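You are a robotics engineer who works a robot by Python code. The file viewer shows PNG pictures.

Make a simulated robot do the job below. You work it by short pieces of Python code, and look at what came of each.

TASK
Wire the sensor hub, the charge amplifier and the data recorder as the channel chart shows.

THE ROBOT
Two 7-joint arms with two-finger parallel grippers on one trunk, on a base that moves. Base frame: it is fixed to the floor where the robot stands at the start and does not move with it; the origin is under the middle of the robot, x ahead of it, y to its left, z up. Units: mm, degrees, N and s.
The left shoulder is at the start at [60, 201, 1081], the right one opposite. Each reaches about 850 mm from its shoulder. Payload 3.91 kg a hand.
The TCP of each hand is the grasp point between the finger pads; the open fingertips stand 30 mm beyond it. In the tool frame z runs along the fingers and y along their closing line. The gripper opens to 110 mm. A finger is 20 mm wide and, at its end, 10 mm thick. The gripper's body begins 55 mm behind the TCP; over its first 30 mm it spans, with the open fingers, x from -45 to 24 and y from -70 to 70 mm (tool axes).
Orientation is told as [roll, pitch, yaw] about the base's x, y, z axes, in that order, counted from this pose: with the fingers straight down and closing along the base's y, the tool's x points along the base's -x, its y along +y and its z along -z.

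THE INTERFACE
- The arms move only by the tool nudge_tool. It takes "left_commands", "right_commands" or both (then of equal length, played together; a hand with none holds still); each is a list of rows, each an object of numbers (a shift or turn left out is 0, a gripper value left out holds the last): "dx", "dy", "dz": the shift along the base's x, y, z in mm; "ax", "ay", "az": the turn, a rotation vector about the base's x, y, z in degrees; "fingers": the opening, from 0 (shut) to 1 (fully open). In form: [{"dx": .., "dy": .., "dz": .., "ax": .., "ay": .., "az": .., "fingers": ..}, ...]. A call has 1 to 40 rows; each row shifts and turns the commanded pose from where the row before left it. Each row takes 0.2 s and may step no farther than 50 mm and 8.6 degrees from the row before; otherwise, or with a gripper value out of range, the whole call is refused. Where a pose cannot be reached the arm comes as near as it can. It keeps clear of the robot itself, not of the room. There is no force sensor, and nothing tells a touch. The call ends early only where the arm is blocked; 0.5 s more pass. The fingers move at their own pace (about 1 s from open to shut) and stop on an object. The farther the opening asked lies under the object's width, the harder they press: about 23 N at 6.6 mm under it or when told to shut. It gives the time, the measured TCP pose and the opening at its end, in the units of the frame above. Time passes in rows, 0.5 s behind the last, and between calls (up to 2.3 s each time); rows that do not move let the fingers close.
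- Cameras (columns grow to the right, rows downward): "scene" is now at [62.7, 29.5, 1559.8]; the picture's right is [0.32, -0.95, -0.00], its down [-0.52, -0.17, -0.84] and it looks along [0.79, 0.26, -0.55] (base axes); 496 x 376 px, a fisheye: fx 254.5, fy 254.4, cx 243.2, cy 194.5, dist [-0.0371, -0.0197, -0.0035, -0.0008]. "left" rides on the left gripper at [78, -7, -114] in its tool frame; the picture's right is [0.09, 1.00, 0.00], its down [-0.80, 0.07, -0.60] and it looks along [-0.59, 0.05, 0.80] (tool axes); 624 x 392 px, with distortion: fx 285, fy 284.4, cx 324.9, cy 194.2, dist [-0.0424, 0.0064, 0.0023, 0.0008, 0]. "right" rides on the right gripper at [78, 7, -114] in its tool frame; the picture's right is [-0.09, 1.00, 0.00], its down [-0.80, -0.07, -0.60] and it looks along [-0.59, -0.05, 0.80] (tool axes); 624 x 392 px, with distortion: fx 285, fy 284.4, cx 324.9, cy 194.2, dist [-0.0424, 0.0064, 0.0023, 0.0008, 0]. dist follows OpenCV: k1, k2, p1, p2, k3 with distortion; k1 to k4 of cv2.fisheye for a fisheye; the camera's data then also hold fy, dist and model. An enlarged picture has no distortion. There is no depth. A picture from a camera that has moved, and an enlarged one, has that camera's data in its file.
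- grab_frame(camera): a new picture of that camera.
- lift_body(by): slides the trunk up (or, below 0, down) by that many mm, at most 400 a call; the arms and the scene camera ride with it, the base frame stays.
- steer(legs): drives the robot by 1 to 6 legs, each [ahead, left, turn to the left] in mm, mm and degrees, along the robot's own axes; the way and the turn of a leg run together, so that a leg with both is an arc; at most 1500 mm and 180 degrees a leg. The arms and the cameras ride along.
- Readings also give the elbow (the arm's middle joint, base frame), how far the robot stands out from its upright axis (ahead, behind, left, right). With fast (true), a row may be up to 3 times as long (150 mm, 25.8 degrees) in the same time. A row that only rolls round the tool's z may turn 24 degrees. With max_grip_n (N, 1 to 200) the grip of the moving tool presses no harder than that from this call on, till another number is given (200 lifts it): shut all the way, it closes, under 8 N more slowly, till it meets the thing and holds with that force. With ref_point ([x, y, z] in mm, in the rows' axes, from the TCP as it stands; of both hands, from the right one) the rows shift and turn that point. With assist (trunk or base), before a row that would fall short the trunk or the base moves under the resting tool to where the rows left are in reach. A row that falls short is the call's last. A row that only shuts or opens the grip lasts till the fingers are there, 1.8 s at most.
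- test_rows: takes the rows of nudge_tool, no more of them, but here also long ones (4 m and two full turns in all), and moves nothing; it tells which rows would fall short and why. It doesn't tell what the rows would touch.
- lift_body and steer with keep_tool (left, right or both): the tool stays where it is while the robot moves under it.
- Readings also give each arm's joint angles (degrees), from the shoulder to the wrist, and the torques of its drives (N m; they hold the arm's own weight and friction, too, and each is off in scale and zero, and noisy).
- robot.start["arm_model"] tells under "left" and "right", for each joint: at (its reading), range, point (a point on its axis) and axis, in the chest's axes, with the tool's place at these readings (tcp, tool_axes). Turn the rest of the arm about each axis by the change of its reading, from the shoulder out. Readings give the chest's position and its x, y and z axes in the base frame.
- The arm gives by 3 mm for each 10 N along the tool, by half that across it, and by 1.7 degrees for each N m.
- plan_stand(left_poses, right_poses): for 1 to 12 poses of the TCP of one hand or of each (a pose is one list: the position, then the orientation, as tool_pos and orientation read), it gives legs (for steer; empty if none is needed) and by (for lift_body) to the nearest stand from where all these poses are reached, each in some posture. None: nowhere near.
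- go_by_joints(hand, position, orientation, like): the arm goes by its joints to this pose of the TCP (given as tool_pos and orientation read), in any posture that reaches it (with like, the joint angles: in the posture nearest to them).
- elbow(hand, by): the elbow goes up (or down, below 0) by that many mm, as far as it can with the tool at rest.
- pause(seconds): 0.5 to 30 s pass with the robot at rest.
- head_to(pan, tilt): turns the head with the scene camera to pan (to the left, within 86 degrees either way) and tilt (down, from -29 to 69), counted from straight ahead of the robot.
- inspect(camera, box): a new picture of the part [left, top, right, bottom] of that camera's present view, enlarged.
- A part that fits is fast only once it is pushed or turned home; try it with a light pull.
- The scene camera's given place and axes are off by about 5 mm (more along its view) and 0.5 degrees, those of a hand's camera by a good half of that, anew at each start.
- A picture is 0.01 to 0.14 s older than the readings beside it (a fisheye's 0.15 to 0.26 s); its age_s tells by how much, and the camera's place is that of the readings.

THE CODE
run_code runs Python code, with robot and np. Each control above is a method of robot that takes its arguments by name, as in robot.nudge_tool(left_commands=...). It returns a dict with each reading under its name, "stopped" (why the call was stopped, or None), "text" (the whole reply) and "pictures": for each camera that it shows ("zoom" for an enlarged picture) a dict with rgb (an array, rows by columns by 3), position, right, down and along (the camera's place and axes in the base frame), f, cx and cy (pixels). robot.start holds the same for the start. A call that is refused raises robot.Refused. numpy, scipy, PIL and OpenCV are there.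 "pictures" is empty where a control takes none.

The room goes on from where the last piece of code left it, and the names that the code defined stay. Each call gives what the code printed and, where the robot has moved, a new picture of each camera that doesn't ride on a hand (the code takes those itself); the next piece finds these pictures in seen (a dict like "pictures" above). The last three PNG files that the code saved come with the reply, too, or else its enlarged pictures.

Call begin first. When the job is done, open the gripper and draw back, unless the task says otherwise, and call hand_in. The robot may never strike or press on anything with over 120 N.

Request:
begin()

```text
The code runs in /workdir/runs/start0.
time_s: 0.0
left_tool_pos: [400.3, 194.1, 1186.9]
left_orientation: [0.0, 0.1, -0.1]
left_width: 110.0
left_joint angles: [-18.7, 8.2, -0.4, 90.0, -19.0, 88.4, 19.9]
left_joint torques: [-2.8, -5.73, 1.72, -6.02, 0.03, 0.03, 0.01]
left_elbow: [108.4, 301.3, 1401.9]
right_tool_pos: [373.9, -425.0, 1098.2]
right_orientation: [0.0, 0.1, 0.0]
right_width: 109.9
right_joint angles: [23.5, 5.5, 0.3, 93.9, -19.2, 73.4, -18.8]
right_joint torques: [-2.61, -9.38, 1.86, -6.11, 0.08, 0.01, 0.01]
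right_elbow: [87.5, -327.1, 1392.6]
trunk travel left (down, up): [-525.0, 65.0]
robot x, y, heading: [-0.3, -5.1, 0.0]
stands out: [449.0, 287.0, 372.0, 496.0]
chest position: [1.4, -0.4, 1079.8]
chest axes: [[1.0, 0.0, -0.0013], [0.0, 1.0, 0.0004], [0.0013, -0.0004, 1.0]]
head pan, tilt: [18.4, 33.1]
at 0 s; pictures: scene
```

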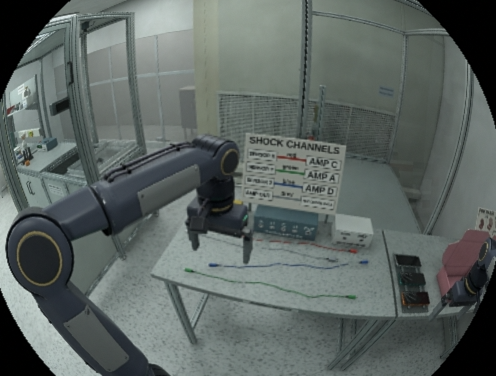

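```python
print(robot.start.keys())
print(robot.start['text'])
r=robot.inspect(camera='scene',box=[230,120,360,220])
from PIL import Image
def save(p,n):
    Image.fromarray(p['rgb'] if isinstance(p,dict) else p).save(n)
save(r['pictures']['zoom'],'a.png')
r=robot.inspect(camera='scene',box=[170,190,390,320])
save(r['pictures']['zoom'],'b.png')
print({k:v for k,v in r['pictures']['zoom'].items() if k!='rgb'}, r['pictures']['zoom']['rgb'].shape)
print(robot.start['arm_model'])
```

```text
dict_keys(['stopped', 'text', 'time_s', 'left_tool_pos', 'left_orientation', 'left_width', 'left_joint angles', 'left_joint torques', 'left_elbow', 'right_tool_pos', 'right_orientation', 'right_width', 'right_joint angles', 'right_joint torques', 'right_elbow', 'trunk travel left (down, up)', 'robot x, y, heading', 'stands out', 'chest position', 'chest axes', 'head pan, tilt', 'pictures', 'arm_model'])
time_s: 0.0
left_tool_pos: [400.3, 194.1, 1186.9]
left_orientation: [0.0, 0.1, -0.1]
left_width: 110.0
left_joint angles: [-18.7, 8.2, -0.4, 90.0, -19.0, 88.4, 19.9]
left_joint torques: [-2.8, -5.73, 1.72, -6.02, 0.03, 0.03, 0.01]
left_elbow: [108.4, 301.3, 1401.9]
right_tool_pos: [373.9, -425.0, 1098.2]
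right_orientation: [0.0, 0.1, 0.0]
right_width: 109.9
right_joint angles: [23.5, 5.5, 0.3, 93.9, -19.2, 73.4, -18.8]
right_joint torques: [-2.61, -9.38, 1.86, -6.11, 0.08, 0.01, 0.01]
right_elbow: [87.5, -327.1, 1392.6]
trunk travel left (down, up): [-525.0, 65.0]
robot x, y, heading: [-0.3, -5.1, 0.0]
stands out: [449.0, 287.0, 372.0, 496.0]
chest position: [1.4, -0.4, 1079.8]
chest axes: [[1.0, 0.0, -0.0013], [0.0, 1.0, 0.0004], [0.0013, -0.0004, 1.0]]
head pan, tilt: [18.4, 33.1]
{'position': array([  62.7,   29.5, 1559.8]), 'right': array([ 3.153e-01, -9.490e-01, -8.000e-04]), 'down': array([-0.5194, -0.1718, -0.8371]), 'along': array([ 0.7943,  0.2643, -0.5471]), 'f': 456.3, 'cx': 150.3, 'cy': 104.8, 'age_s': 0.214} (496, 496, 3)
{'left': {'at': [-18.7, 8.22, -0.42, 89.97, -18.95, 88.42, 19.91], 'range': [[-129.0, 129.0], [-84.0, 118.0], [-147.0, 147.0], [2.0, 152.0], [-164.0, 164.0], [-115.0, 115.0], [-172.0, 172.0]], 'point': [[58.8, 146.6, -150.9], [58.6, 201.8, 0.2], [72.2, 231.9, 96.1], [104.0, 302.1, 319.8], [197.8, 268.1, 317.2], [397.2, 195.9, 311.7], [397.3, 195.9, 241.7]], 'axis': [[-0.0012, 0.3433, 0.9392], [0.3211, 0.8896, -0.3247], [-0.1342, -0.2967, -0.9455], [0.3142, 0.8922, -0.3246], [-0.9399, 0.3404, 0.026], [0.3406, 0.9402, 0.0001], [-0.0016, 0.0004, 1.0]], 'slides': [False, False, False, False, False, False, False], 'tcp': [397.5, 195.8, 106.7], 'tool_axes': [[-1.0, 0.0, -0.0016], [0.0, 1.0, -0.0004], [0.0016, -0.0004, -1.0]]}, 'right': {'at': [23.51, 5.47, 0.34, 93.87, -19.23, 73.38, -18.81], 'range': [[-129.0, 129.0], [-84.0, 118.0], [-147.0, 147.0], [2.0, 152.0], [-164.0, 164.0], [-115.0, 115.0], [-172.0, 172.0]], 'point': [[58.8, -145.8, -150.8], [58.6, -201.0, 0.4], [67.4, -239.2, 93.9], [87.8, -328.3, 312.1], [178.4, -359.2, 283.7], [370.9,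 -424.7, 223.4], [371.0, -424.8, 153.4]], 'axis': [[0.0012, 0.3425, -0.9395], [0.3985, 0.8615, 0.3146], [0.0863, -0.3767, 0.9223], [0.3931, 0.8635, 0.3159], [0.9075, -0.3091, -0.2844], [0.3225, 0.9466, 0.0001], [0.0016, -0.0004, -1.0]], 'slides': [False, False, False, False, False, False, False], 'tcp': [371.2, -424.8, 18.4], 'tool_axes': [[-1.0, 0.0, -0.0016], [0.0, 1.0, -0.0004], [0.0016, -0.0004, -1.0]]}}
at 0 s; pictures: a.png, b.png
```

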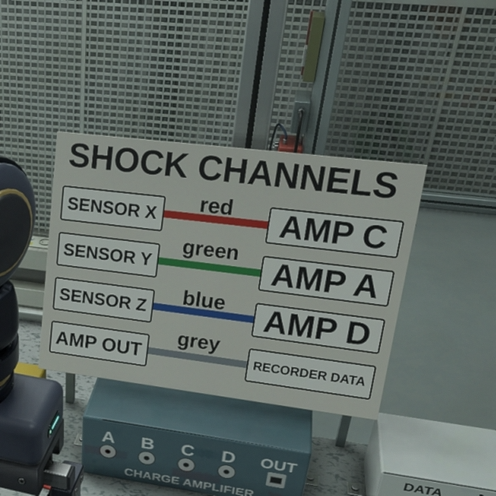

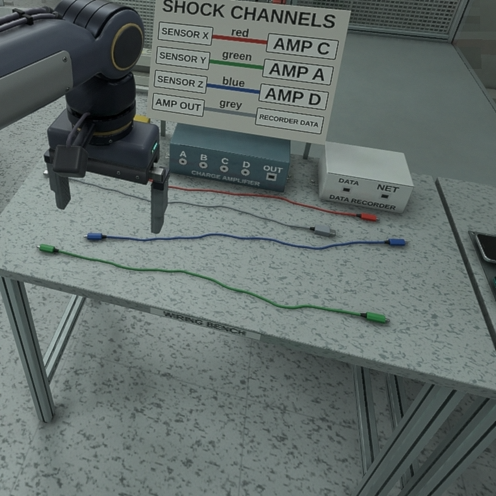

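```python
import cv2, time
from scipy.spatial.transform import Rotation as Rot
np.set_printoptions(precision=2,suppress=True,linewidth=160)
print({k:v for k,v in seen['scene'].items() if k!='rgb'})
r=robot.nudge_tool(left_commands=[dict(dx=-15,dy=45)]*6)
print(r['text'])
print(r['pictures'].keys())
r=robot.inspect(camera='scene',box=[150,170,390,320])
save(r['pictures']['zoom'],'b.png')
```

```text
{'position': array([  62.7,   29.5, 1559.8]), 'right': array([ 0.32, -0.95, -0.  ]), 'down': array([-0.52, -0.17, -0.84]), 'along': array([ 0.79,  0.26, -0.55]), 'f': 254.5, 'cx': 243.2, 'cy': 194.5, 'fy': 254.4, 'dist': array([-0.04, -0.02, -0.  , -0.  ]), 'model': 'fisheye', 'age_s': 0.214}
time_s: 2.3
left_tool_pos: [309.3, 465.9, 1188.5]
left_orientation: [0.0, 0.1, -0.1]
left_width: 110.0
left_joint angles: [3.7, -4.3, -23.7, 85.0, -19.5, 89.4, -29.0]
left_joint torques: [-1.93, -4.04, 1.92, -6.18, 0.02, 0.11, 0.05]
left_elbow: [34.3, 314.9, 1399.9]
right_tool_pos: [374.5, -424.8, 1098.3]
right_orientation: [0.0, 0.1, 0.0]
right_width: 109.9
right_joint angles: [23.5, 5.5, 0.4, 93.8, -19.2, 73.5, -18.8]
right_joint torques: [-2.62, -9.36, 1.77, -6.15, 0.08, 0.0, 0.0]
right_elbow: [87.5, -327.1, 1392.6]
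left joints allow a turn about the tool's z of: [140.0, -200.0]
trunk travel left (down, up): [-525.0, 65.0]
robot x, y, heading: [-0.3, -5.1, 0.0]
stands out: [422.0, 287.0, 537.0, 495.0]
chest position: [1.1, -0.0, 1079.8]
chest axes: [[1.0, 0.0, -0.001], [0.0, 1.0, 0.0], [0.001, 0.0, 1.0]]
head pan, tilt: [18.4, 33.1]
dict_keys([])
at 2 s; pictures: scene, b.png
```

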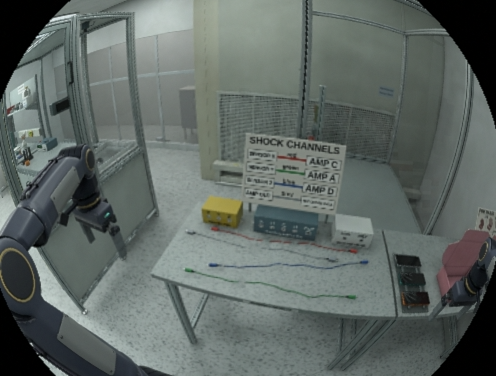

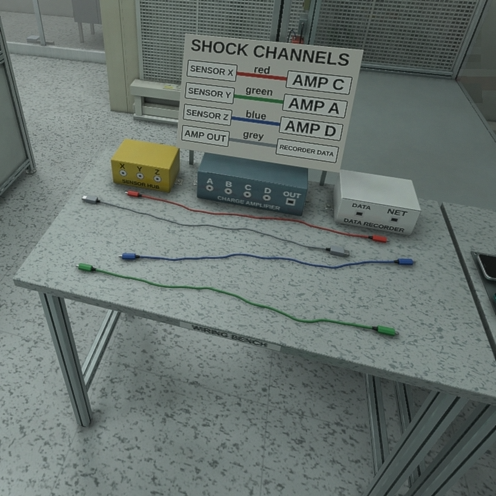

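```python
def tile(ims,n,cols=None):
    ims=[i['rgb'] if isinstance(i,dict) else i for i in ims]
    h=max(i.shape[0] for i in ims); w=max(i.shape[1] for i in ims)
    cols=cols or len(ims); rows=(len(ims)+cols-1)//cols
    o=np.zeros((h*rows,w*cols,3),np.uint8)
    for k,i in enumerate(ims):
        o[(k//cols)*h:(k//cols)*h+i.shape[0],(k%cols)*w:(k%cols)*w+i.shape[1]]=i
    save(o,n)
def zoom(cam,box):
    return robot.inspect(camera=cam,box=[int(b) for b in box])['pictures']['zoom']
Z0=[zoom('scene',b) for b in ([180,190,250,260],[250,195,320,265],[315,205,385,275],[175,230,245,300])]
tile(Z0[:2],'a.png'); tile(Z0[2:],'b.png')
```

```text
at 2 s; pictures: a.png, b.png
```

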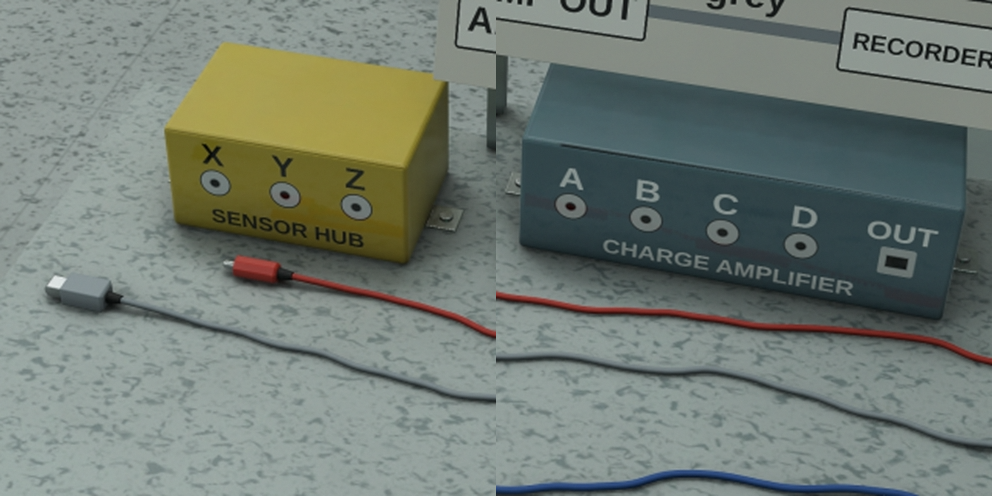

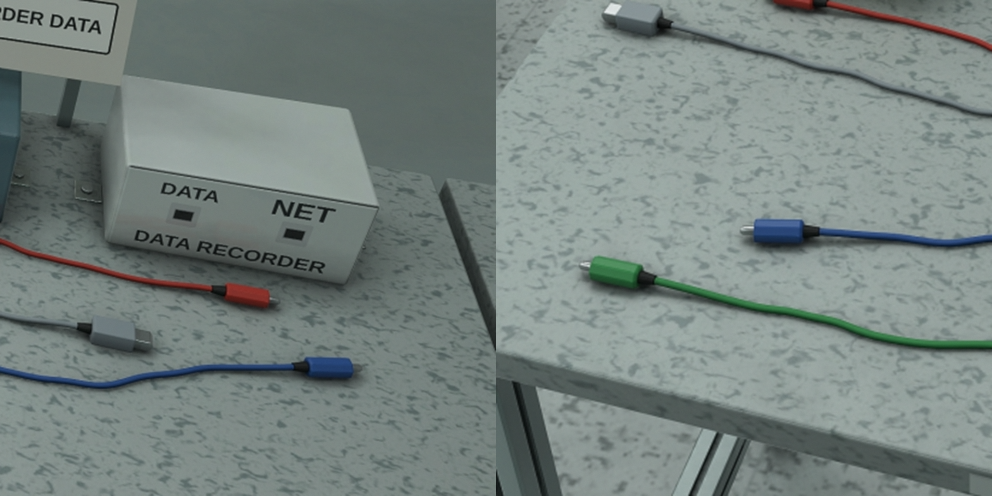

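```python
def Kof(p): return np.array([[p['f'],0,p['cx']],[0,p.get('fy',p['f']),p['cy']],[0,0,1.]])
def Rof(p): return np.array([p['right'],p['down'],p['along']],float)
def ray(p,u,v):
    pt=np.array([[[u,v]]],float)
    if p.get('model')=='fisheye':
        n=cv2.fisheye.undistortPoints(pt,Kof(p),np.array(p['dist'],float))[0,0]
    elif 'dist' in p:
        n=cv2.undistortPointsIter(pt,Kof(p),np.array(p['dist'],float),None,None,(3,50,1e-9))[0,0]
    else:
        n=np.array([(u-p['cx'])/p['f'],(v-p['cy'])/p['f']])
    d=Rof(p).T@np.array([n[0],n[1],1.]); return np.array(p['position'],float),d/np.linalg.norm(d)
def proj(p,P):
    P=np.atleast_2d(np.array(P,float)); c=(P-p['position'])@Rof(p).T
    if p.get('model')=='fisheye':
        o=cv2.fisheye.projectPoints(c[None],np.zeros(3),np.zeros(3),Kof(p),np.array(p['dist'],float))[0][0]
    elif 'dist' in p:
        o=cv2.projectPoints(c,np.zeros(3),np.zeros(3),Kof(p),np.array(p['dist'],float))[0][:,0]
    else:
        o=c[:,:2]/c[:,2:]*p['f']+[p['cx'],p['cy']]
    return o if len(o)>1 else o[0]
def tri(obs):
    A=np.zeros((3,3));b=np.zeros(3);rs=[]
    for p,u,v in obs:
        o,d=ray(p,u,v);M=np.eye(3)-np.outer(d,d);A+=M;b+=M@o;rs.append((o,M))
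    P=np.linalg.solve(A,b)
    return P,np.array([np.linalg.norm(M@(P-o)) for o,M in rs])
def onplane(p,u,v,val,ax=2):
    o,d=ray(p,u,v);return o+d*(val-o[ax])/d[ax]
def grab(c): return robot.grab_frame(camera=c)['pictures'][c]
S0=seen['scene']
L0=grab('left');R0=grab('right')
print({k:v for k,v in L0.items() if k!='rgb'})
save(L0,'a.png');save(R0,'b.png')
```

```text
{'position': array([ 230.7,  458.5, 1301.6]), 'right': array([-0.09,  1.  ,  0.  ]), 'down': array([0.8 , 0.07, 0.59]), 'along': array([ 0.59,  0.05, -0.81]), 'f': 285.0, 'cx': 324.9, 'cy': 194.2, 'fy': 284.4, 'dist': array([-0.04,  0.01,  0.  ,  0.  ,  0.  ]), 'model': 'radial', 'age_s': 0.048}
at 2 s; pictures: a.png, b.png
```

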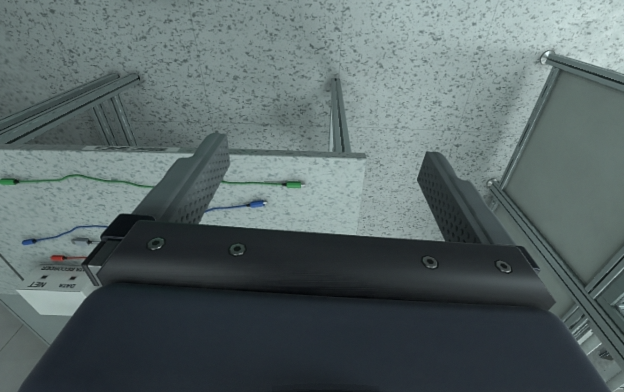

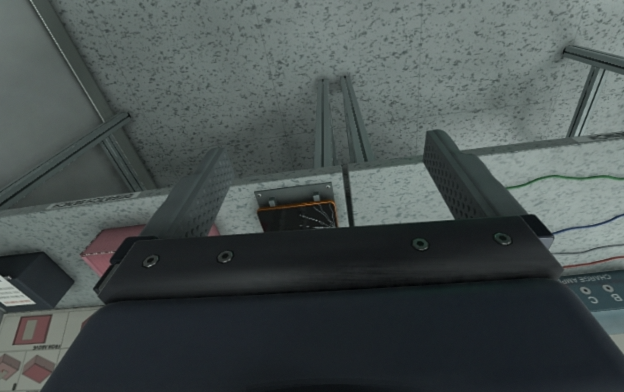

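```python
zl=zoom('left',[235,160,325,230]); save(zl,'a.png')
print(zl['rgb'].shape)
def blobs(p,mask,minA=20):
    n,l,st,c=cv2.connectedComponentsWithStats(mask.astype(np.uint8))
    return [(c[i],st[i]) for i in range(1,n) if st[i][4]>=minA]
for a,b in [((Z0[3],120,270),(L0,293,185)),((Z0[3],283,230),(L0,257,204))]:
    print(tri([a,b]))
print(tri([(Z0[2],328,368),(L0,28,242)]))
```

```text
(388, 624, 3)
(array([575.98, 421.44, 811.93]), array([3.44, 3.44]))
(array([635.08, 343.05, 810.23]), array([3.38, 3.38]))
(array([ 803.16, -246.42,  819.6 ]), array([4.94, 4.94]))
at 2 s; pictures: a.png
```

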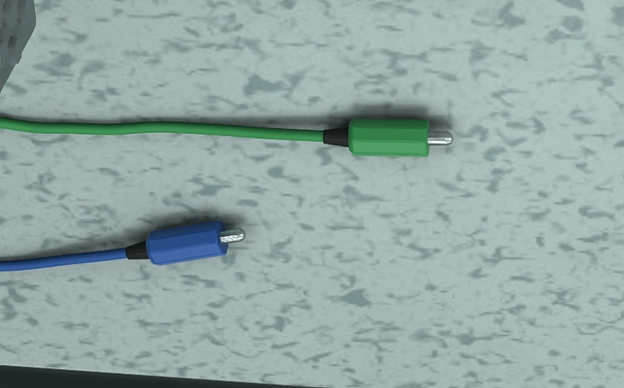

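```python
def ortho(p,xr,yr,z,s=1.0,grid=50):
    xs=np.arange(xr[1],xr[0],-1/s); ys=np.arange(yr[1],yr[0],-1/s)
    X,Y=np.meshgrid(xs,ys,indexing='ij')
    uv=proj(p,np.c_[X.ravel(),Y.ravel(),np.full(X.size,z)]).reshape(len(xs),len(ys),2).astype(np.float32)
    o=cv2.remap(p['rgb'],uv[...,0],uv[...,1],cv2.INTER_CUBIC).copy()
    if grid:
        for x in np.arange(np.ceil(xr[0]/grid)*grid,xr[1],grid):
            v=int((xr[1]-x)*s); cv2.line(o,(0,v),(8,v),(255,255,0)); cv2.putText(o,str(int(x)),(10,v+4),0,0.35,(255,255,0))
        for y in np.arange(np.ceil(yr[0]/grid)*grid,yr[1],grid):
            u=int((yr[1]-y)*s); cv2.line(o,(u,0),(u,8),(255,255,0)); cv2.putText(o,str(int(y)),(u-12,20),0,0.35,(255,255,0))
    return o
zz=zoom('scene',[160,170,400,330])
save(ortho(zz,(480,1150),(-420,620),808),'a.png')
for n,(p,u,v) in dict(hubL=(Z0[0],177,224),hubR=(Z0[0],407,263),ampL=(Z0[1],24,245),ampR=(Z0[1],444,318),recL=(Z0[2],108,243),recR=(Z0[2],345,284)).items():
    print(n,onplane(p,u,v,803))
```

```text
hubL [872.23 496.12 803.  ]
hubR [883.75 332.48 803.  ]
ampL [887.34 255.52 803.  ]
ampR [905.05 -18.27 803.  ]
recL [ 907.43 -101.52  803.  ]
recR [ 918.96 -274.87  803.  ]
at 2 s; pictures: a.png
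```

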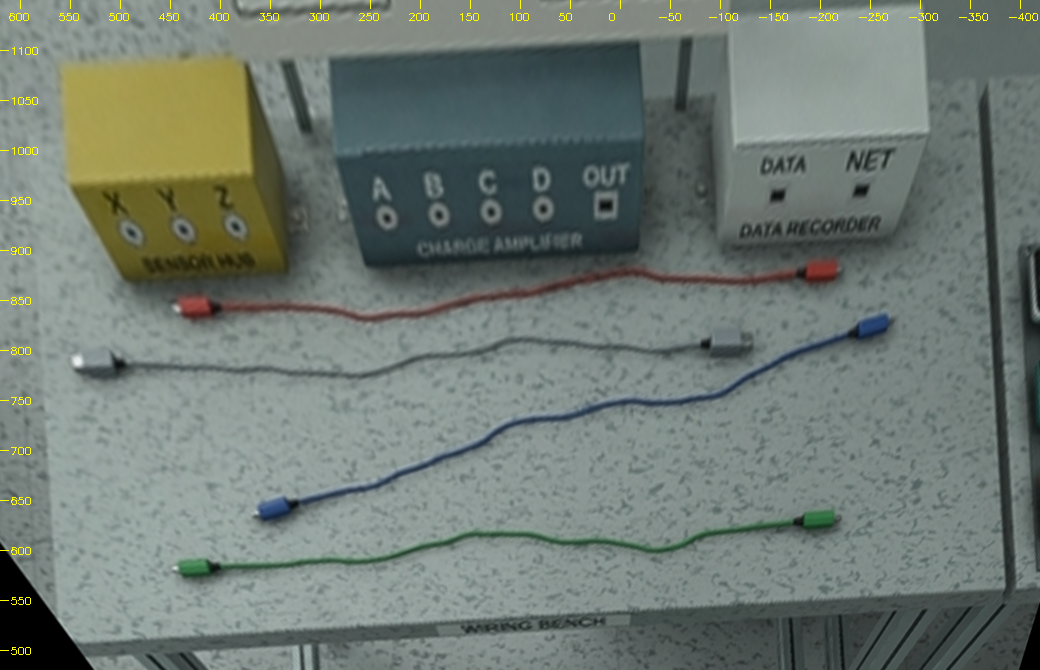

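```python
r=robot.head_to(pan=0,tilt=69)
print(r['pictures'].keys())
S1=grab('scene')
save(cv2.resize(S1['rgb'],None,fx=2,fy=2,interpolation=cv2.INTER_CUBIC),'a.png')
print({k:v for k,v in S1.items() if k!='rgb'})
```

```text
dict_keys([])
{'position': array([  30.5,    0. , 1509.3]), 'right': array([-0., -1.,  0.]), 'down': array([-0.93,  0.  , -0.36]), 'along': array([ 0.36, -0.  , -0.93]), 'f': 254.5, 'cx': 243.2, 'cy': 194.5, 'fy': 254.4, 'dist': array([-0.04, -0.02, -0.  , -0.  ]), 'model': 'fisheye', 'age_s': 0.241}
at 4 s; pictures: scene, a.png
```

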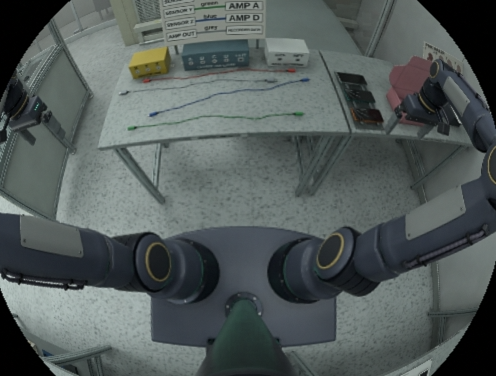

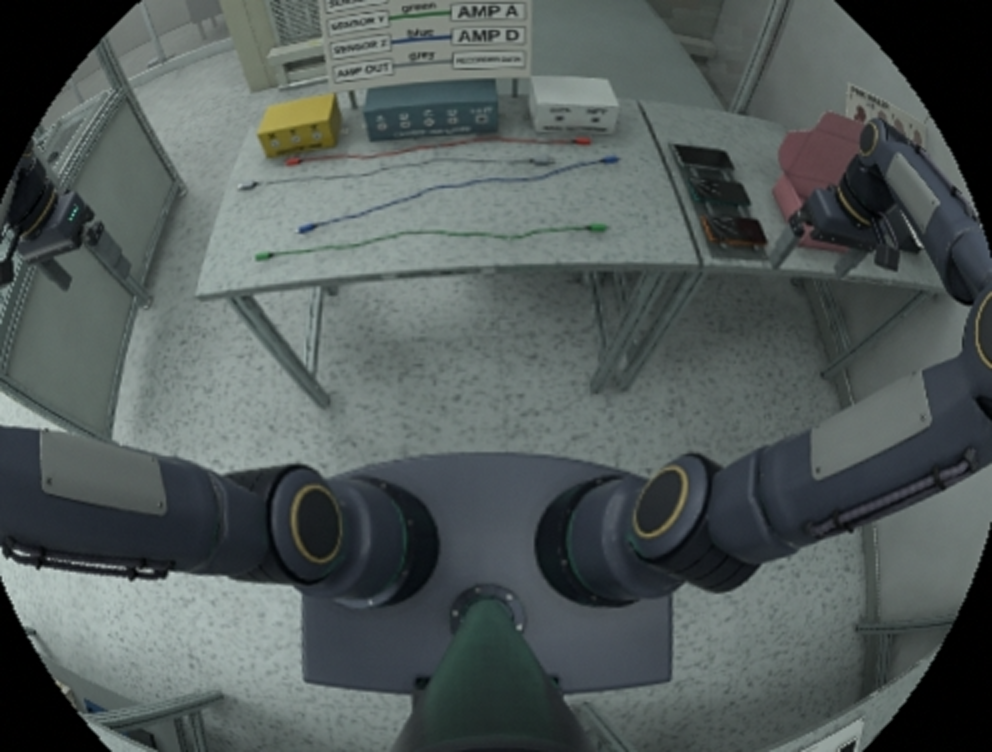

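```python
for z in (800,850,900): print(onplane(S1,243,226,z))
print('table corners',onplane(S1,99,147,803),onplane(S1,349,133,803))
print('legs',onplane(S1,163,203,0),onplane(S1,298,196,0))
def Rtool(o): # orientation rpy -> tool axes matrix (columns)
    return Rot.from_euler('xyz',o,degrees=True).as_matrix()@np.diag([-1.,1,-1])
def rpy(R): return Rot.from_matrix(R@np.diag([-1.,1,-1])).as_euler('xyz',degrees=True)
print(Rtool([0,-25,0]))
for tilt in (0,25):
  for nm,lp in dict(ins=[[840,470,865,0,-tilt,4],[850,360,865,0,-tilt,4]],pick=[[842,420,833,0,-tilt,90],[788,515,833,0,-tilt,90],[583,420,833,0,-tilt,90]]).items():
    try:
        r=robot.plan_stand(left_poses=lp); print(tilt,nm,r['text'])
    except Exception as e: print(e)
```

```text
[208.17   0.31 800.  ]
[195.65   0.29 850.  ]
[183.12   0.27 900.  ]
table corners [497.1  544.27 803.  ] [ 543.62 -385.84  803.  ]
legs [555.9  522.26   0.  ] [ 603.92 -354.59    0.  ]
[[-0.91  0.    0.42]
 [ 0.    1.    0.  ]
 [-0.42  0.   -0.91]]
0 ins legs: [[300.0, 75.0, 0.0]]
by: 0.0
0 pick legs: [[300.0, 75.0, 0.0]]
by: 0.0
25 ins legs: [[225.0, 75.0, 0.0]]
by: 0.0
25 pick legs: [[300.0, 0.0, 0.0]]
by: 0.0
at 4 s; pictures: scene
```

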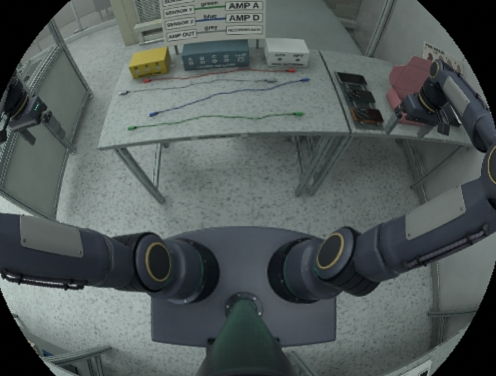

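```python
ST={}
def upd(r):
    for k,v in r.items():
        if k not in('pictures','text'): ST[k]=v
    if r.get('stopped'): print('STOPPED:',r['stopped'])
    return r
upd(robot.pause(seconds=0.5))
def pose(h): return np.array(ST[h+'_tool_pos'],float),Rtool(ST[h+'_orientation'])
def mkrows(p0,R0,p1,R1,step=35,astep=7,n=None,fingers=None):
    dp=np.array(p1,float)-p0; rv=Rot.from_matrix(R1@R0.T).as_rotvec(degrees=True)
    n=n or max(1,int(np.ceil(np.linalg.norm(dp)/step)),int(np.ceil(np.linalg.norm(rv)/astep)))
    row=dict(zip(('dx','dy','dz','ax','ay','az'),[float(x) for x in np.r_[dp,rv]/n]))
    if fingers is not None: row['fingers']=float(fingers)
    return [dict(row) for _ in range(n)]
def path(h,wps,step=35,astep=7,fingers=None):
    p,R=pose(h);rows=[]
    for q,o in wps:
        q=p if q is None else np.array(q,float)
        R1=R if o is None else (np.array(o) if np.ndim(o)==2 else Rtool(o))
        rows+=mkrows(p,R,q,R1,step,astep,fingers=fingers);p,R=q,R1
    return rows
def play(h,rows,**kw):
    for i in range(0,len(rows),40):
        r=upd(robot.nudge_tool(**{h+'_commands':rows[i:i+40]},**kw))
        if r.get('stopped'): print(r['text']);break
    return r
def show(h):
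    print(h,np.array(ST[h+'_tool_pos']),np.array(ST[h+'_orientation']),'w',ST[h+'_width'],'j',np.array(ST[h+'_joint angles']),'el',np.array(ST[h+'_elbow']),'t',ST['time_s'])
def test(h,wps):
    r=robot.test_rows(**{h+'_commands':path(h,wps,step=1e4,astep=60)});print(r['text']);return r
def move(h,wps,step=35,astep=7,fingers=None,**kw):
    r=play(h,path(h,wps,step,astep,fingers),**kw);show(h);return r
test('left',[([300,466,1120],[0,-25,-90])])
r=move('left',[([300,466,1120],[0,-25,-90])])
print(r['text'])
L1=grab('left');save(L1,'a.png')
```

```text
every row is in reach
left [ 300.2  465.8 1116.7] [ -0.2 -25.4 -90. ] w 110.0 j [  14.3    7.7  -37.    85.     7.8   93.1 -141.2] el [ 103.5  327.7 1392.3] t 7.6
time_s: 7.6
left_tool_pos: [300.2, 465.8, 1116.7]
left_orientation: [-0.2, -25.4, -90.0]
left_width: 110.0
left_joint angles: [14.3, 7.7, -37.0, 85.0, 7.8, 93.1, -141.2]
left_joint torques: [-2.53, -7.72, 0.66, -5.61, 0.26, 0.3, 0.03]
left_elbow: [103.5, 327.7, 1392.3]
right_tool_pos: [374.6, -424.7, 1098.3]
right_orientation: [0.0, 0.1, 0.0]
right_width: 109.9
right_joint angles: [23.5, 5.5, 0.4, 93.8, -19.2, 73.5, -18.8]
right_joint torques: [-2.66, -9.31, 1.87, -6.13, 0.06, 0.02, 0.0]
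right_elbow: [87.5, -327.1, 1392.6]
left joints allow a turn about the tool's z of: [30.0, -350.0]
trunk travel left (down, up): [-525.0, 65.0]
robot x, y, heading: [-0.3, -5.1, 0.0]
stands out: [422.0, 287.0, 616.0, 495.0]
chest position: [1.8, -0.8, 1081.1]
chest axes: [[1.0, 0.0, -0.0011], [0.0, 1.0, -0.0002], [0.0011, 0.0002, 1.0]]
head pan, tilt: [-0.1, 68.8]
at 8 s; pictures: scene, a.png
```

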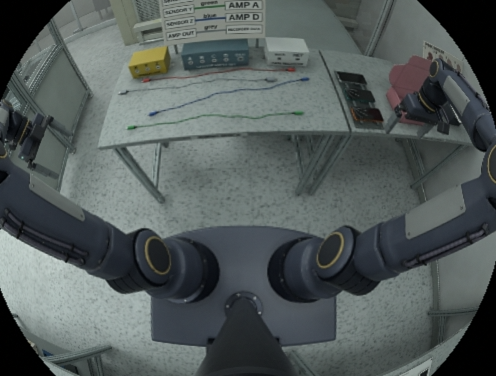

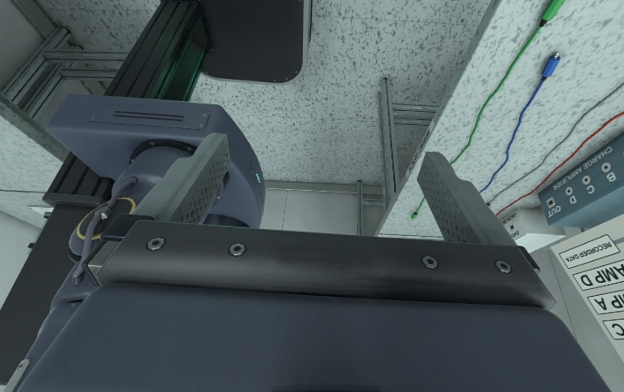

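```python
print('chest',onplane(L1,263,187,0,1),onplane(L1,257,177,0,1), onplane(L1,218,106,240,1))
for z in (150,250,350): print('base',onplane(L1,303,72,z),onplane(L1,310,2,z))
print('table edge',onplane(L1,425,135,803),onplane(L1,495,2,803))
print(tri([(L1,412,216),(S1,299,113.5)]))
```

```text
chest [181.35   0.   864.45] [163.44   0.   838.61] [134.24 240.   854.28]
base [ 220.52 -242.78  150.  ] [240.76  49.43 150.  ]
base [ 227.55 -163.06  250.  ] [245.85 100.96 250.  ]
base [234.59 -83.35 350.  ] [250.93 152.5  350.  ]
table edge [513.48 154.99 803.  ] [504.18 411.77 803.  ]
(array([ 608.78, -199.36,  817.29]), array([1.31, 1.31]))
at 8 s; pictures: none, as the robot has not moved
```

```python
print('partition',onplane(L0,547,58,0),onplane(L0,492,184,0))
move('left',[([330,380,1130],[0,0,0])])
r=upd(robot.steer(legs=[[0,105,0],[262,0,0]]));print(r['text'])
r=upd(robot.head_to(pan=0,tilt=52))
```

```text
partition [ 373.91 1428.07    0.  ] [1031.67 1466.78    0.  ]
left [ 330.4  379.1 1130.6] [ 0.3  0.3 -0.1] w 110.0 j [  1.5  -5.1 -13.3 101.5 -21.3  79.  -11.5] el [  28.3  315.8 1399.1] t 10.8
time_s: 13.7
left_tool_pos: [590.4, 484.7, 1132.0]
left_orientation: [0.4, 0.2, 0.4]
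left_width: 110.0
left_joint angles: [1.5, -5.1, -13.3, 101.5, -21.3, 79.0, -11.6]
left_joint torques: [-1.74, -4.22, 1.74, -5.9, 0.01, 0.07, 0.01]
left_elbow: [288.9, 419.6, 1398.0]
right_tool_pos: [638.8, -318.4, 1099.2]
right_orientation: [0.1, 0.1, 0.4]
right_width: 109.9
right_joint angles: [23.5, 5.6, 0.4, 93.7, -19.2, 73.5, -18.8]
right_joint torques: [-2.74, -9.53, 1.93, -6.2, 0.05, 0.06, 0.01]
right_elbow: [352.9, -225.3, 1392.5]
trunk travel left (down, up): [-525.0, 65.0]
robot x, y, heading: [258.5, 104.4, 0.6]
stands out: [423.0, 287.0, 449.0, 495.0]
chest position: [263.4, 104.9, 1081.1]
chest axes: [[1.0, 0.0068, -0.0014], [-0.0068, 1.0, 0.0001], [0.0014, -0.0001, 1.0]]
head pan, tilt: [-0.1, 68.8]
at 15 s; pictures: scene
```

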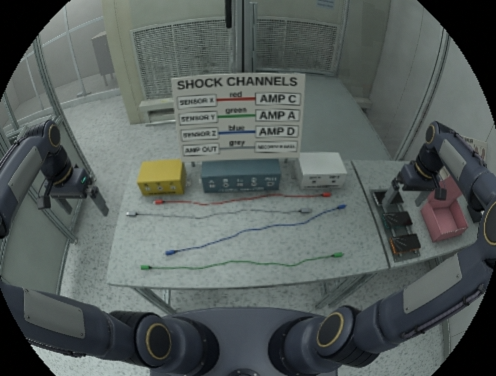

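```python
S2=seen['scene']
test('left',[([730,420,960],[0,-42,3])])
test('right',[([760,-150,960],[0,-42,3])])
move('left',[([730,420,960],[0,-42,3])])
move('right',[([720,-170,1060],[0,-20,3]),([760,-150,960],[0,-42,3])])
L2=grab('left');R2=grab('right');save(L2,'a.png');save(R2,'b.png')
```

```text
every row is in reach
every row is in reach
left [730.8 417.3 958.4] [  0.1 -41.7   2.8] w 110.0 j [-11.6  21.6 -33.7 126.6 -28.1 -13.    9.7] el [ 440.1  391.3 1384.7] t 16.8
right [ 760.7 -149.5  959.1] [  0.2 -41.8   2.8] w 109.9 j [-36.2  35.1 -56.2 124.1 -54.5 -21.2  47.2] el [ 481.9  -79.3 1377.8] t 19.8
at 20 s; pictures: scene, a.png, b.png
```

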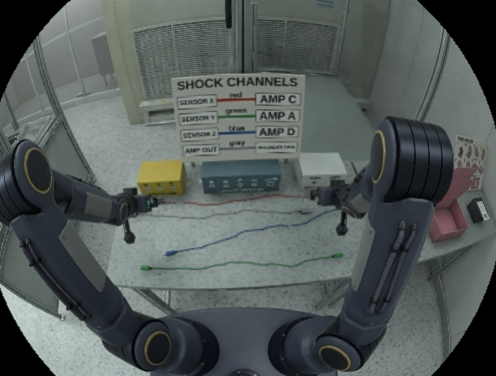

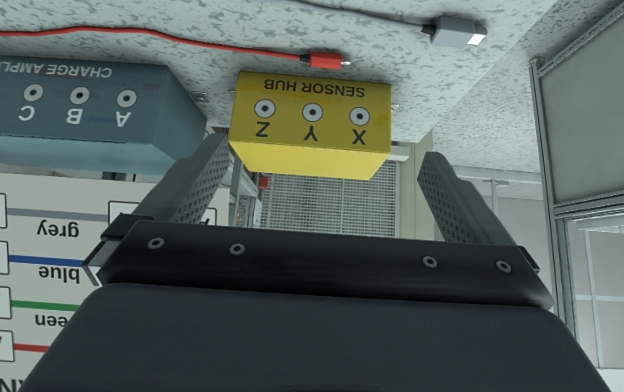

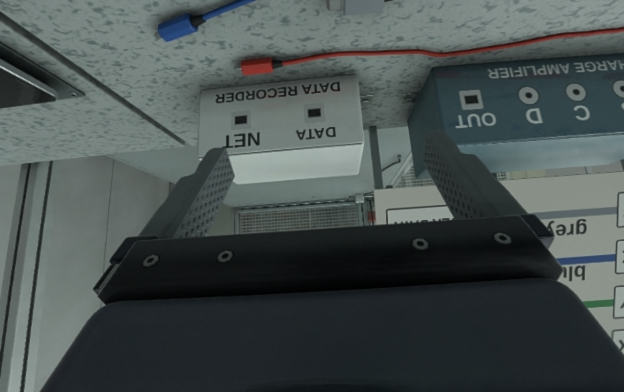

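```python
ZL2a=zoom('left',[215,40,405,160]); ZL2b=zoom('left',[410,0,514,65]); ZL2c=zoom('left',[0,50,190,170])
ZR2a=zoom('right',[190,45,380,165]); ZR2b=zoom('right',[430,50,620,170]); ZR2c=zoom('right',[265,80,369,145]);ZR2d=zoom('right',[420,68,524,133])
tile([ZL2a,ZL2b,ZL2c],'a.png',2); tile([ZR2a,ZR2b,ZR2c,ZR2d],'b.png',2)
print([z['rgb'].shape for z in (ZL2a,ZL2b,ZL2c,ZR2a,ZR2b,ZR2c,ZR2d)])
print({k:v for k,v in ZL2b.items() if k!='rgb'})
```

```text
[(388, 624, 3), (388, 624, 3), (388, 624, 3), (388, 624, 3), (388, 624, 3), (388, 624, 3), (388, 624, 3)]
{'position': array([596. , 403.3, 992.2]), 'right': array([-0.11,  0.99, -0.06]), 'down': array([0.2 , 0.08, 0.98]), 'along': array([ 0.97,  0.1 , -0.21]), 'f': 1550.3, 'cx': -456.5, 'cy': 1103.7, 'age_s': 0.027}
at 20 s; pictures: a.png, b.png
```

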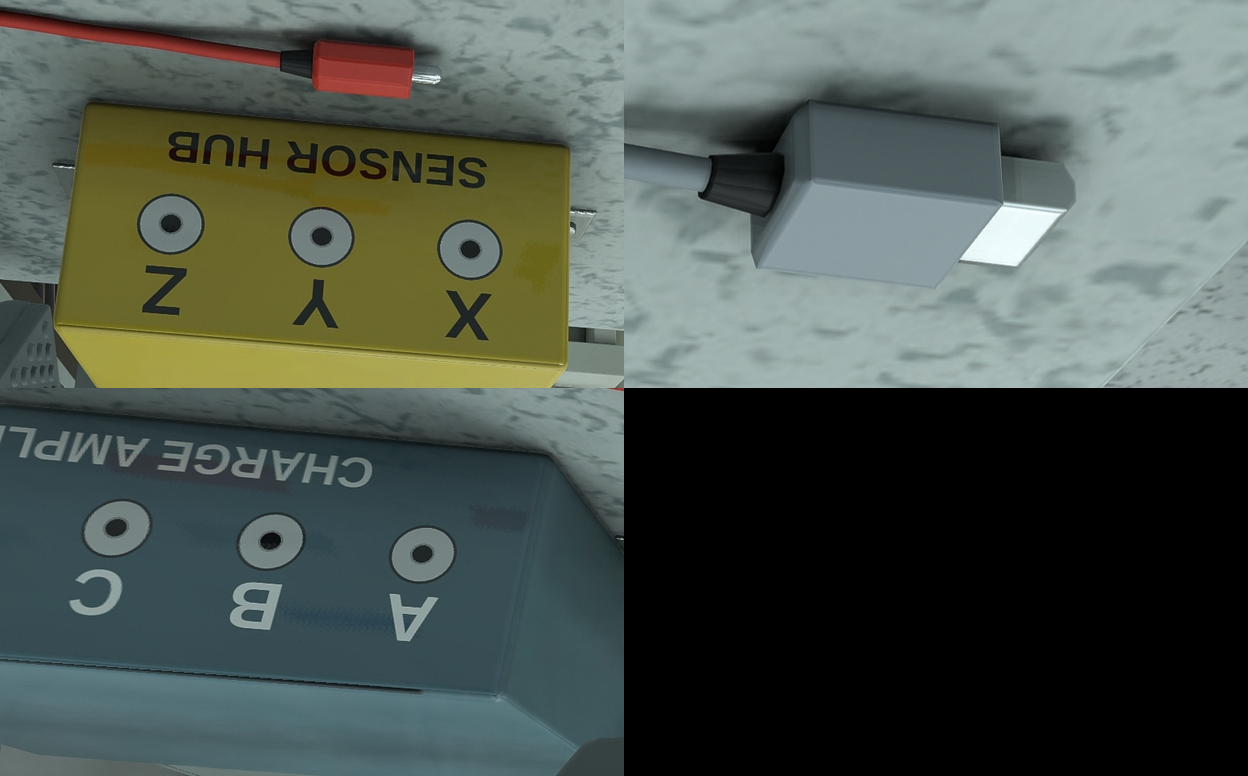

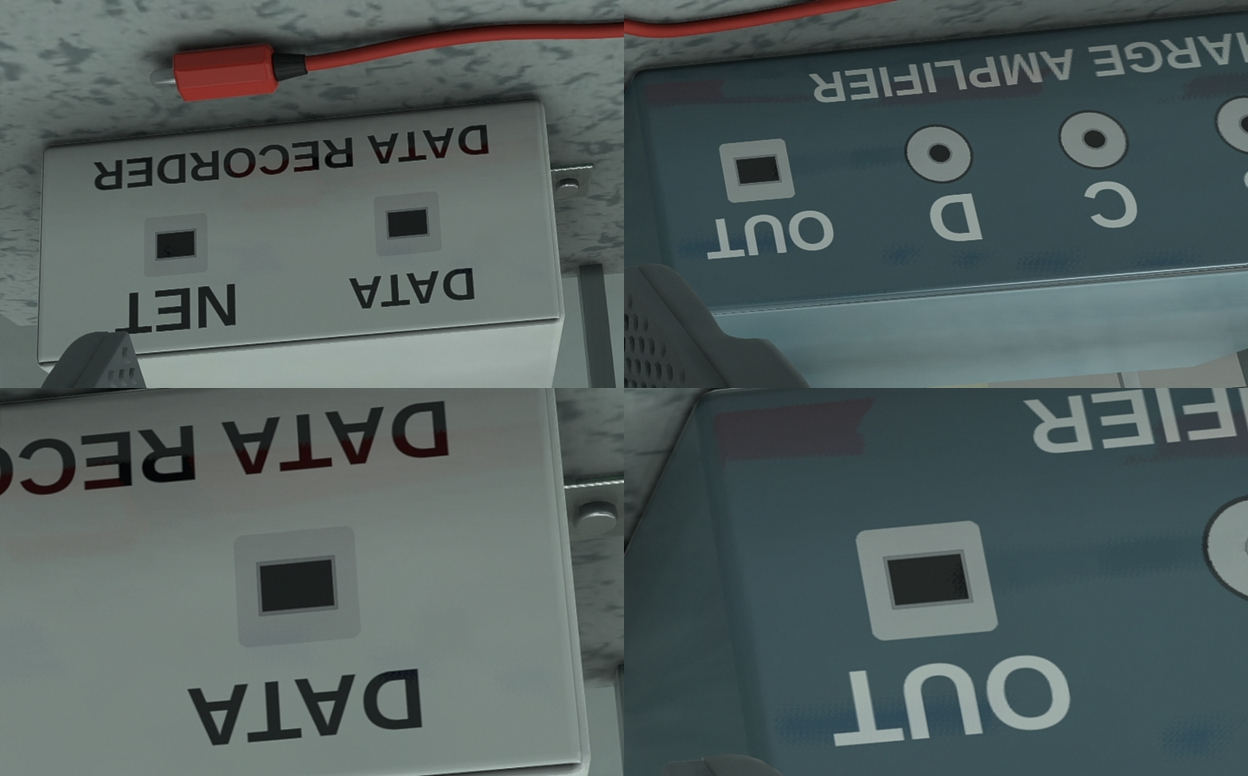

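```python
ZS2a=zoom('scene',[130,155,200,225]);ZS2b=zoom('scene',[197,150,287,240]);ZS2c=zoom('scene',[287,145,357,215])
tile([ZS2a,ZS2b,ZS2c],'a.png',2)
```

```text
at 20 s; pictures: a.png
```

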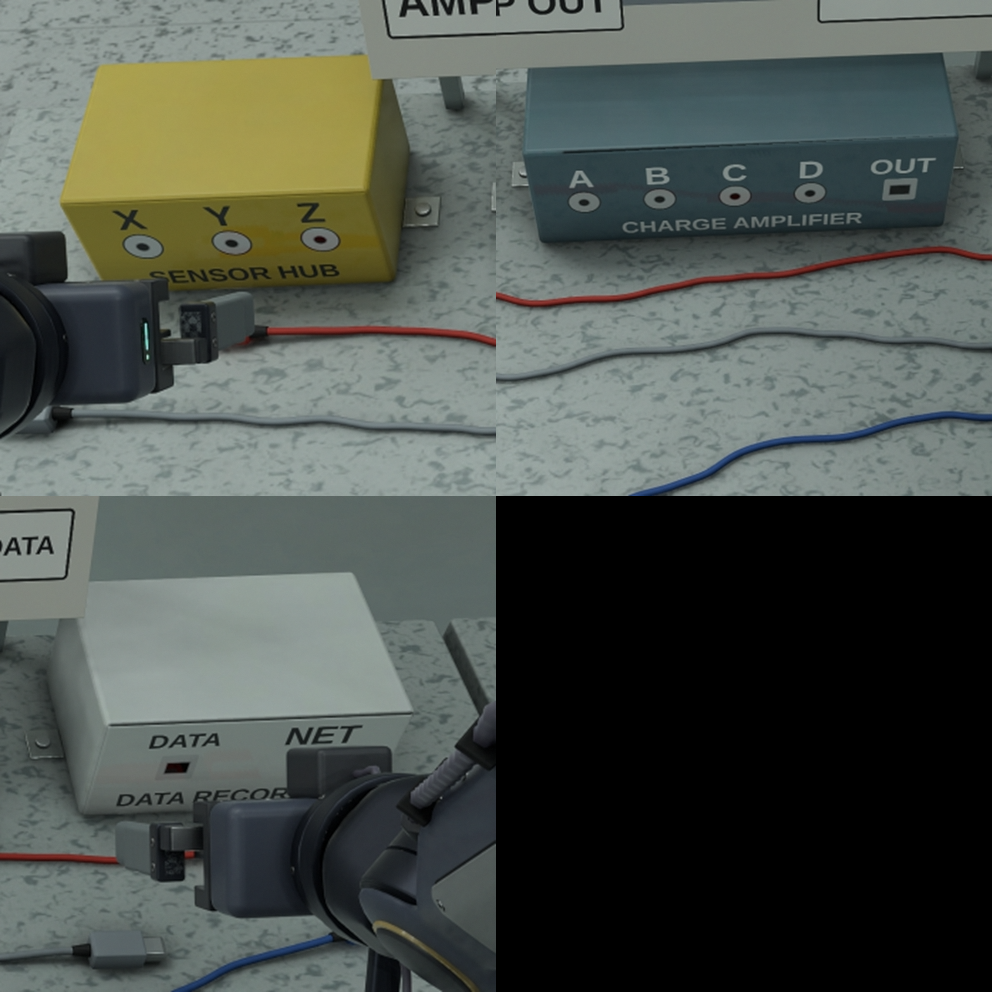

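```python
O={'X':[(ZS2a,143,246.5),(ZL2a,470,249)],'Y':[(ZS2a,232,243),(ZL2a,321.5,236)],'Z':[(ZS2a,320,239.5),(ZL2a,171,223)],
'A':[(ZS2b,88,202),(ZL2c,422.5,165)],'B':[(ZS2b,164,199),(ZL2c,270,152)],'C':[(ZS2b,239,196),(ZL2c,116,139),(ZR2b,470,138.5)],'D':[(ZS2b,314,193),(ZR2b,315,153)],
'OUT':[(ZS2b,403.5,189),(ZR2b,133,170)],'DATA':[(ZS2c,176,271),(ZR2a,407,223)],
'hubTR':[(ZS2a,368,190),(ZL2a,56,325)],'hubTL':[(ZS2a,63,202),(ZL2a,567,364)],'hubBR':[(ZS2a,395,280),(ZL2a,88,102)],
'recTL':[(ZS2c,106,229),(ZR2a,561,318)],'recTR':[(ZS2c,412,217),(ZR2a,39,363)],'recBL':[(ZS2c,84,318),(ZR2a,541,100)],
'ampTL':[(ZS2b,29,153),(ZL2c,499,308)]}
P0={}
for k,o in O.items():
    P0[k],e=tri(o);print(k,P0[k],e)
```

```text
X [871.32 461.66 843.58] [3.31 3.31]
Y [875.4  411.85 842.42] [2.66 2.66]
Z [877.9  361.77 842.54] [1.93 1.93]
A [884.25 217.02 843.68] [0.2 0.2]
B [886.37 167.34 844.05] [0.14 0.14]
C [888.28 118.26 843.65] [1.1  0.57 1.43]
D [892.71  69.61 842.23] [0.86 0.86]
OUT [897.44  10.42 841.52] [0.58 0.58]
DATA [ 912.06 -155.11  837.78] [1.31 1.31]
hubTR [881.67 327.71 881.07] [2.11 2.11]
hubTL [869.84 494.07 882.46] [4.46 4.46]
hubBR [884.56 328.36 796.68] [1.44 1.44]
recTL [ 907.99 -105.48  878.24] [0.95 0.95]
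recTR [ 914.56 -281.18  880.75] [3.3 3.3]
recBL [ 907.78 -106.54  797.23] [0.54 0.54]
ampTL [884.45 249.77 892.03] [0.95 0.95]
at 20 s; pictures: none, as the robot has not moved
```

```python
YAW=3.6
def axes(yaw):
    a=np.radians(yaw);return np.array([np.cos(a),np.sin(a),0]),np.array([-np.sin(a),np.cos(a),0]),np.array([0,0,1.])
NX,NY,NZ=axes(YAW)
def rect(p,c,eu,ev,hw,hh,s=10):
    us=(np.arange(int(2*hw*s))+.5)/s-hw; vs=(np.arange(int(2*hh*s))+.5)/s-hh
    U,V=np.meshgrid(us,vs);P=c+U.ravel()[:,None]*eu+V.ravel()[:,None]*ev
    uv=proj(p,P).reshape(len(vs),len(us),2).astype(np.float32)
    return cv2.remap(p['rgb'],uv[...,0],uv[...,1],cv2.INTER_LINEAR),(lambda u,v:c+((u+.5)/s-hw)*eu+((v+.5)/s-hh)*ev)
def zoomat(cam,full,P,w=None):
    u,v=proj(full,P)
    H,W=full['rgb'].shape[:2]
    if cam=='scene': w=w or 80;h=w
    else: w=w or 104;h=w*388/624
    l=np.clip(u-w/2,0,W-w);t=np.clip(v-h/2,0,H-h)
    return zoom(cam,[round(l),round(t),round(l+w),round(t+h)])
def findsock(z,P,name,hw=18):
    im,back=rect(z,P,-NY,-NZ,hw,hw,10)
    g=cv2.GaussianBlur(im[...,1].astype(np.float32),(0,0),1.5)
    # template: dark hole in light surround
    sq=name in('OUT','DATA','NET')
    yy,xx=np.mgrid[-90:91,-90:91]/10.
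    if sq: hole=(abs(xx)<6.5)&(abs(yy)<4.3); sur=(abs(xx)<9)&(abs(yy)<9)
    else: hole=xx**2+yy**2<3.2**2; sur=xx**2+yy**2<8.5**2
    T=np.where(hole,-1/hole.sum(),np.where(sur,1/(sur&~hole).sum(),0)).astype(np.float32)
    m=cv2.filter2D(g,-1,T);m[:60]=m[-60:]=-1e3;m[:,:60]=m[:,-60:]=-1e3
    v,u=np.unravel_index(m.argmax(),m.shape)
    Y,X=np.mgrid[:g.shape[0],:g.shape[1]]
    if sq: reg=(abs(X-u)<85)&(abs(Y-v)<70); inn=(abs(X-u)<40)&(abs(Y-v)<20); out=reg&(abs(Y-v)>58)
    else: d=np.hypot(X-u,Y-v);reg=d<65;inn=d<15;out=reg&(d>52)
    lo,hi=np.median(g[inn]),np.median(g[out]);msk=reg&(g<lo+0.4*(hi-lo))
    n,l,st,c=cv2.connectedComponentsWithStats(msk.astype(np.uint8));i=l[v,u]
    if i==0: return None
    cu,cv_=c[i];Q=back(cu,cv_);vis=im.copy();cv2.drawMarker(vis,(int(round(cu)),int(round(cv_))),(255,0,0),0,20)
    return dict(uv=proj(z,Q),size=st[i][2:4]/10,area=st[i][4]/100,contrast=hi-lo,vis=vis,Q=Q)
P0['NET']=P0['DATA']-76*NY
SN=['X','Y','Z','A','B','C','D','OUT','DATA','NET']
OBS=[]
def visible(full,P):
    c=Rof(full)@(P-full['position'])
    if c[2]<30 or abs(c[0]/c[2])>1.3: return False
    u,v=proj(full,P);return 25<u<600 and 20<v<200
def survey(cam,names=SN,rec=True):
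    full=grab(cam);vs=[];vid=len({o['vid'] for o in OBS})
    for k in names:
        if cam!='scene' and not visible(full,P0[k]): continue
        z=zoomat(cam,full,P0[k]);d=findsock(z,P0[k],k)
        if d is None: continue
        ok=(abs(d['area']-(115 if k in('OUT','DATA','NET') else 33))<(30 if k in('OUT','DATA','NET') else 12))
        print(cam,k,d['size'],d['area'],round(d['contrast']),d['Q']-P0[k],ok)
        vs.append(cv2.resize(d['vis'],(150,150),interpolation=cv2.INTER_AREA))
        if ok and rec: OBS.append(dict(cam=cam,vid=vid,k=k,p={a:b for a,b in z.items() if a!='rgb'},uv=d['uv']))
    return full,vs
_,v1=survey('left');_,v2=survey('right');tile(v1+v2,'a.png',6)
```

```text
left X [6.9 6.7] 34.82 97 [-0.17  2.75  1.93] True
left Y [6.9 6.8] 35.15 104 [-0.13  2.04  2.08] True
left Z [6.9 6.8] 35.19 104 [-0.08  1.33  1.7 ] True
left A [7.  6.7] 34.95 97 [-0.01  0.18  0.43] True
left B [6.9 6.6] 33.78 117 [-0.01  0.08  0.12] True
left C [6.9 6.7] 34.59 94 [ 0.02 -0.36  0.56] True
right C [6.8 6.7] 34.06 89 [-0.06  0.89 -1.43] True
right D [6.8 6.7] 34.39 90 [-0.06  0.91 -0.76] True
right OUT [13.3  9.2] 121.71 92 [-0.03  0.54 -0.6 ] True
right DATA [13.6  9.4] 126.97 86 [ 0.06 -0.97  0.88] True
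right NET [13.6  9.4] 127.24 91 [ 0.5  -7.91  1.  ] True
at 20 s; pictures: a.png
```

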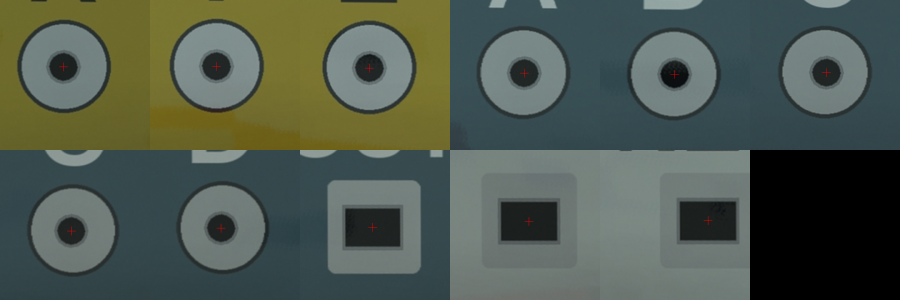

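```python
import io,contextlib
P0['NET']=P0['NET']+np.array([.5,-8,1])
def quiet(f,*a,**k):
    with contextlib.redirect_stdout(io.StringIO()): return f(*a,**k)
allv=[]
for p,o in [([790,400,900],[0,-28,4]),([790,330,930],[0,-30,-35]),([780,250,900],[0,-28,4]),([800,300,940],[0,-25,45]),([800,190,900],[0,-28,-15]),([790,330,1000],[0,-25,4])]:
    r=move('left',[(p,o)])
    if r['stopped']: break
    robot.pause(seconds=0.6)
    f,v=quiet(survey,'left');allv+=v;print(len(v))
tile(allv,'a.png',8)
```

```text
left [789.9 399.2 901.1] [ -0.1 -28.4   4.2] w 110.0 j [ -4.1  36.  -20.6 108.8 -27.    5.   15.5] el [ 519.7  388.4 1339. ] t 21.0
5
left [788.2 333.9 930.4] [ -0.2 -29.8 -35.1] w 110.0 j [ 28.8  34.5  24.6 105.6 -30.7  21.  -24.1] el [ 486.4  491.2 1311.1] t 23.3
7
left [779.6 247.9 899.2] [ -0.1 -28.1   4.3] w 110.0 j [-37.7  47.6 -35.9 111.4 -19.2   4.   34.7] el [ 516.   240.3 1348.3] t 25.5
7
left [798.7 301.2 939.8] [  0.2 -25.   45.1] w 110.0 j [-44.6  52.2 -49.3  98.7  -6.7  29.7  60. ] el [ 511.4  201.8 1341.1] t 27.7
4
left [801.5 190.1 901.5] [ -0.2 -28.2 -15.3] w 110.0 j [-28.3  46.8 -20.3 105.  -26.    7.1  21.7] el [ 538.4  279.6 1336.9] t 30.5
7
left [790.  330.3 997.5] [  0.  -24.7   4. ] w 110.0 j [-22.   27.3 -24.2 105.  -22.6  26.6  20. ] el [ 462.5  358.8 1382.6] t 32.5
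7
at 33 s; pictures: scene, a.png
```

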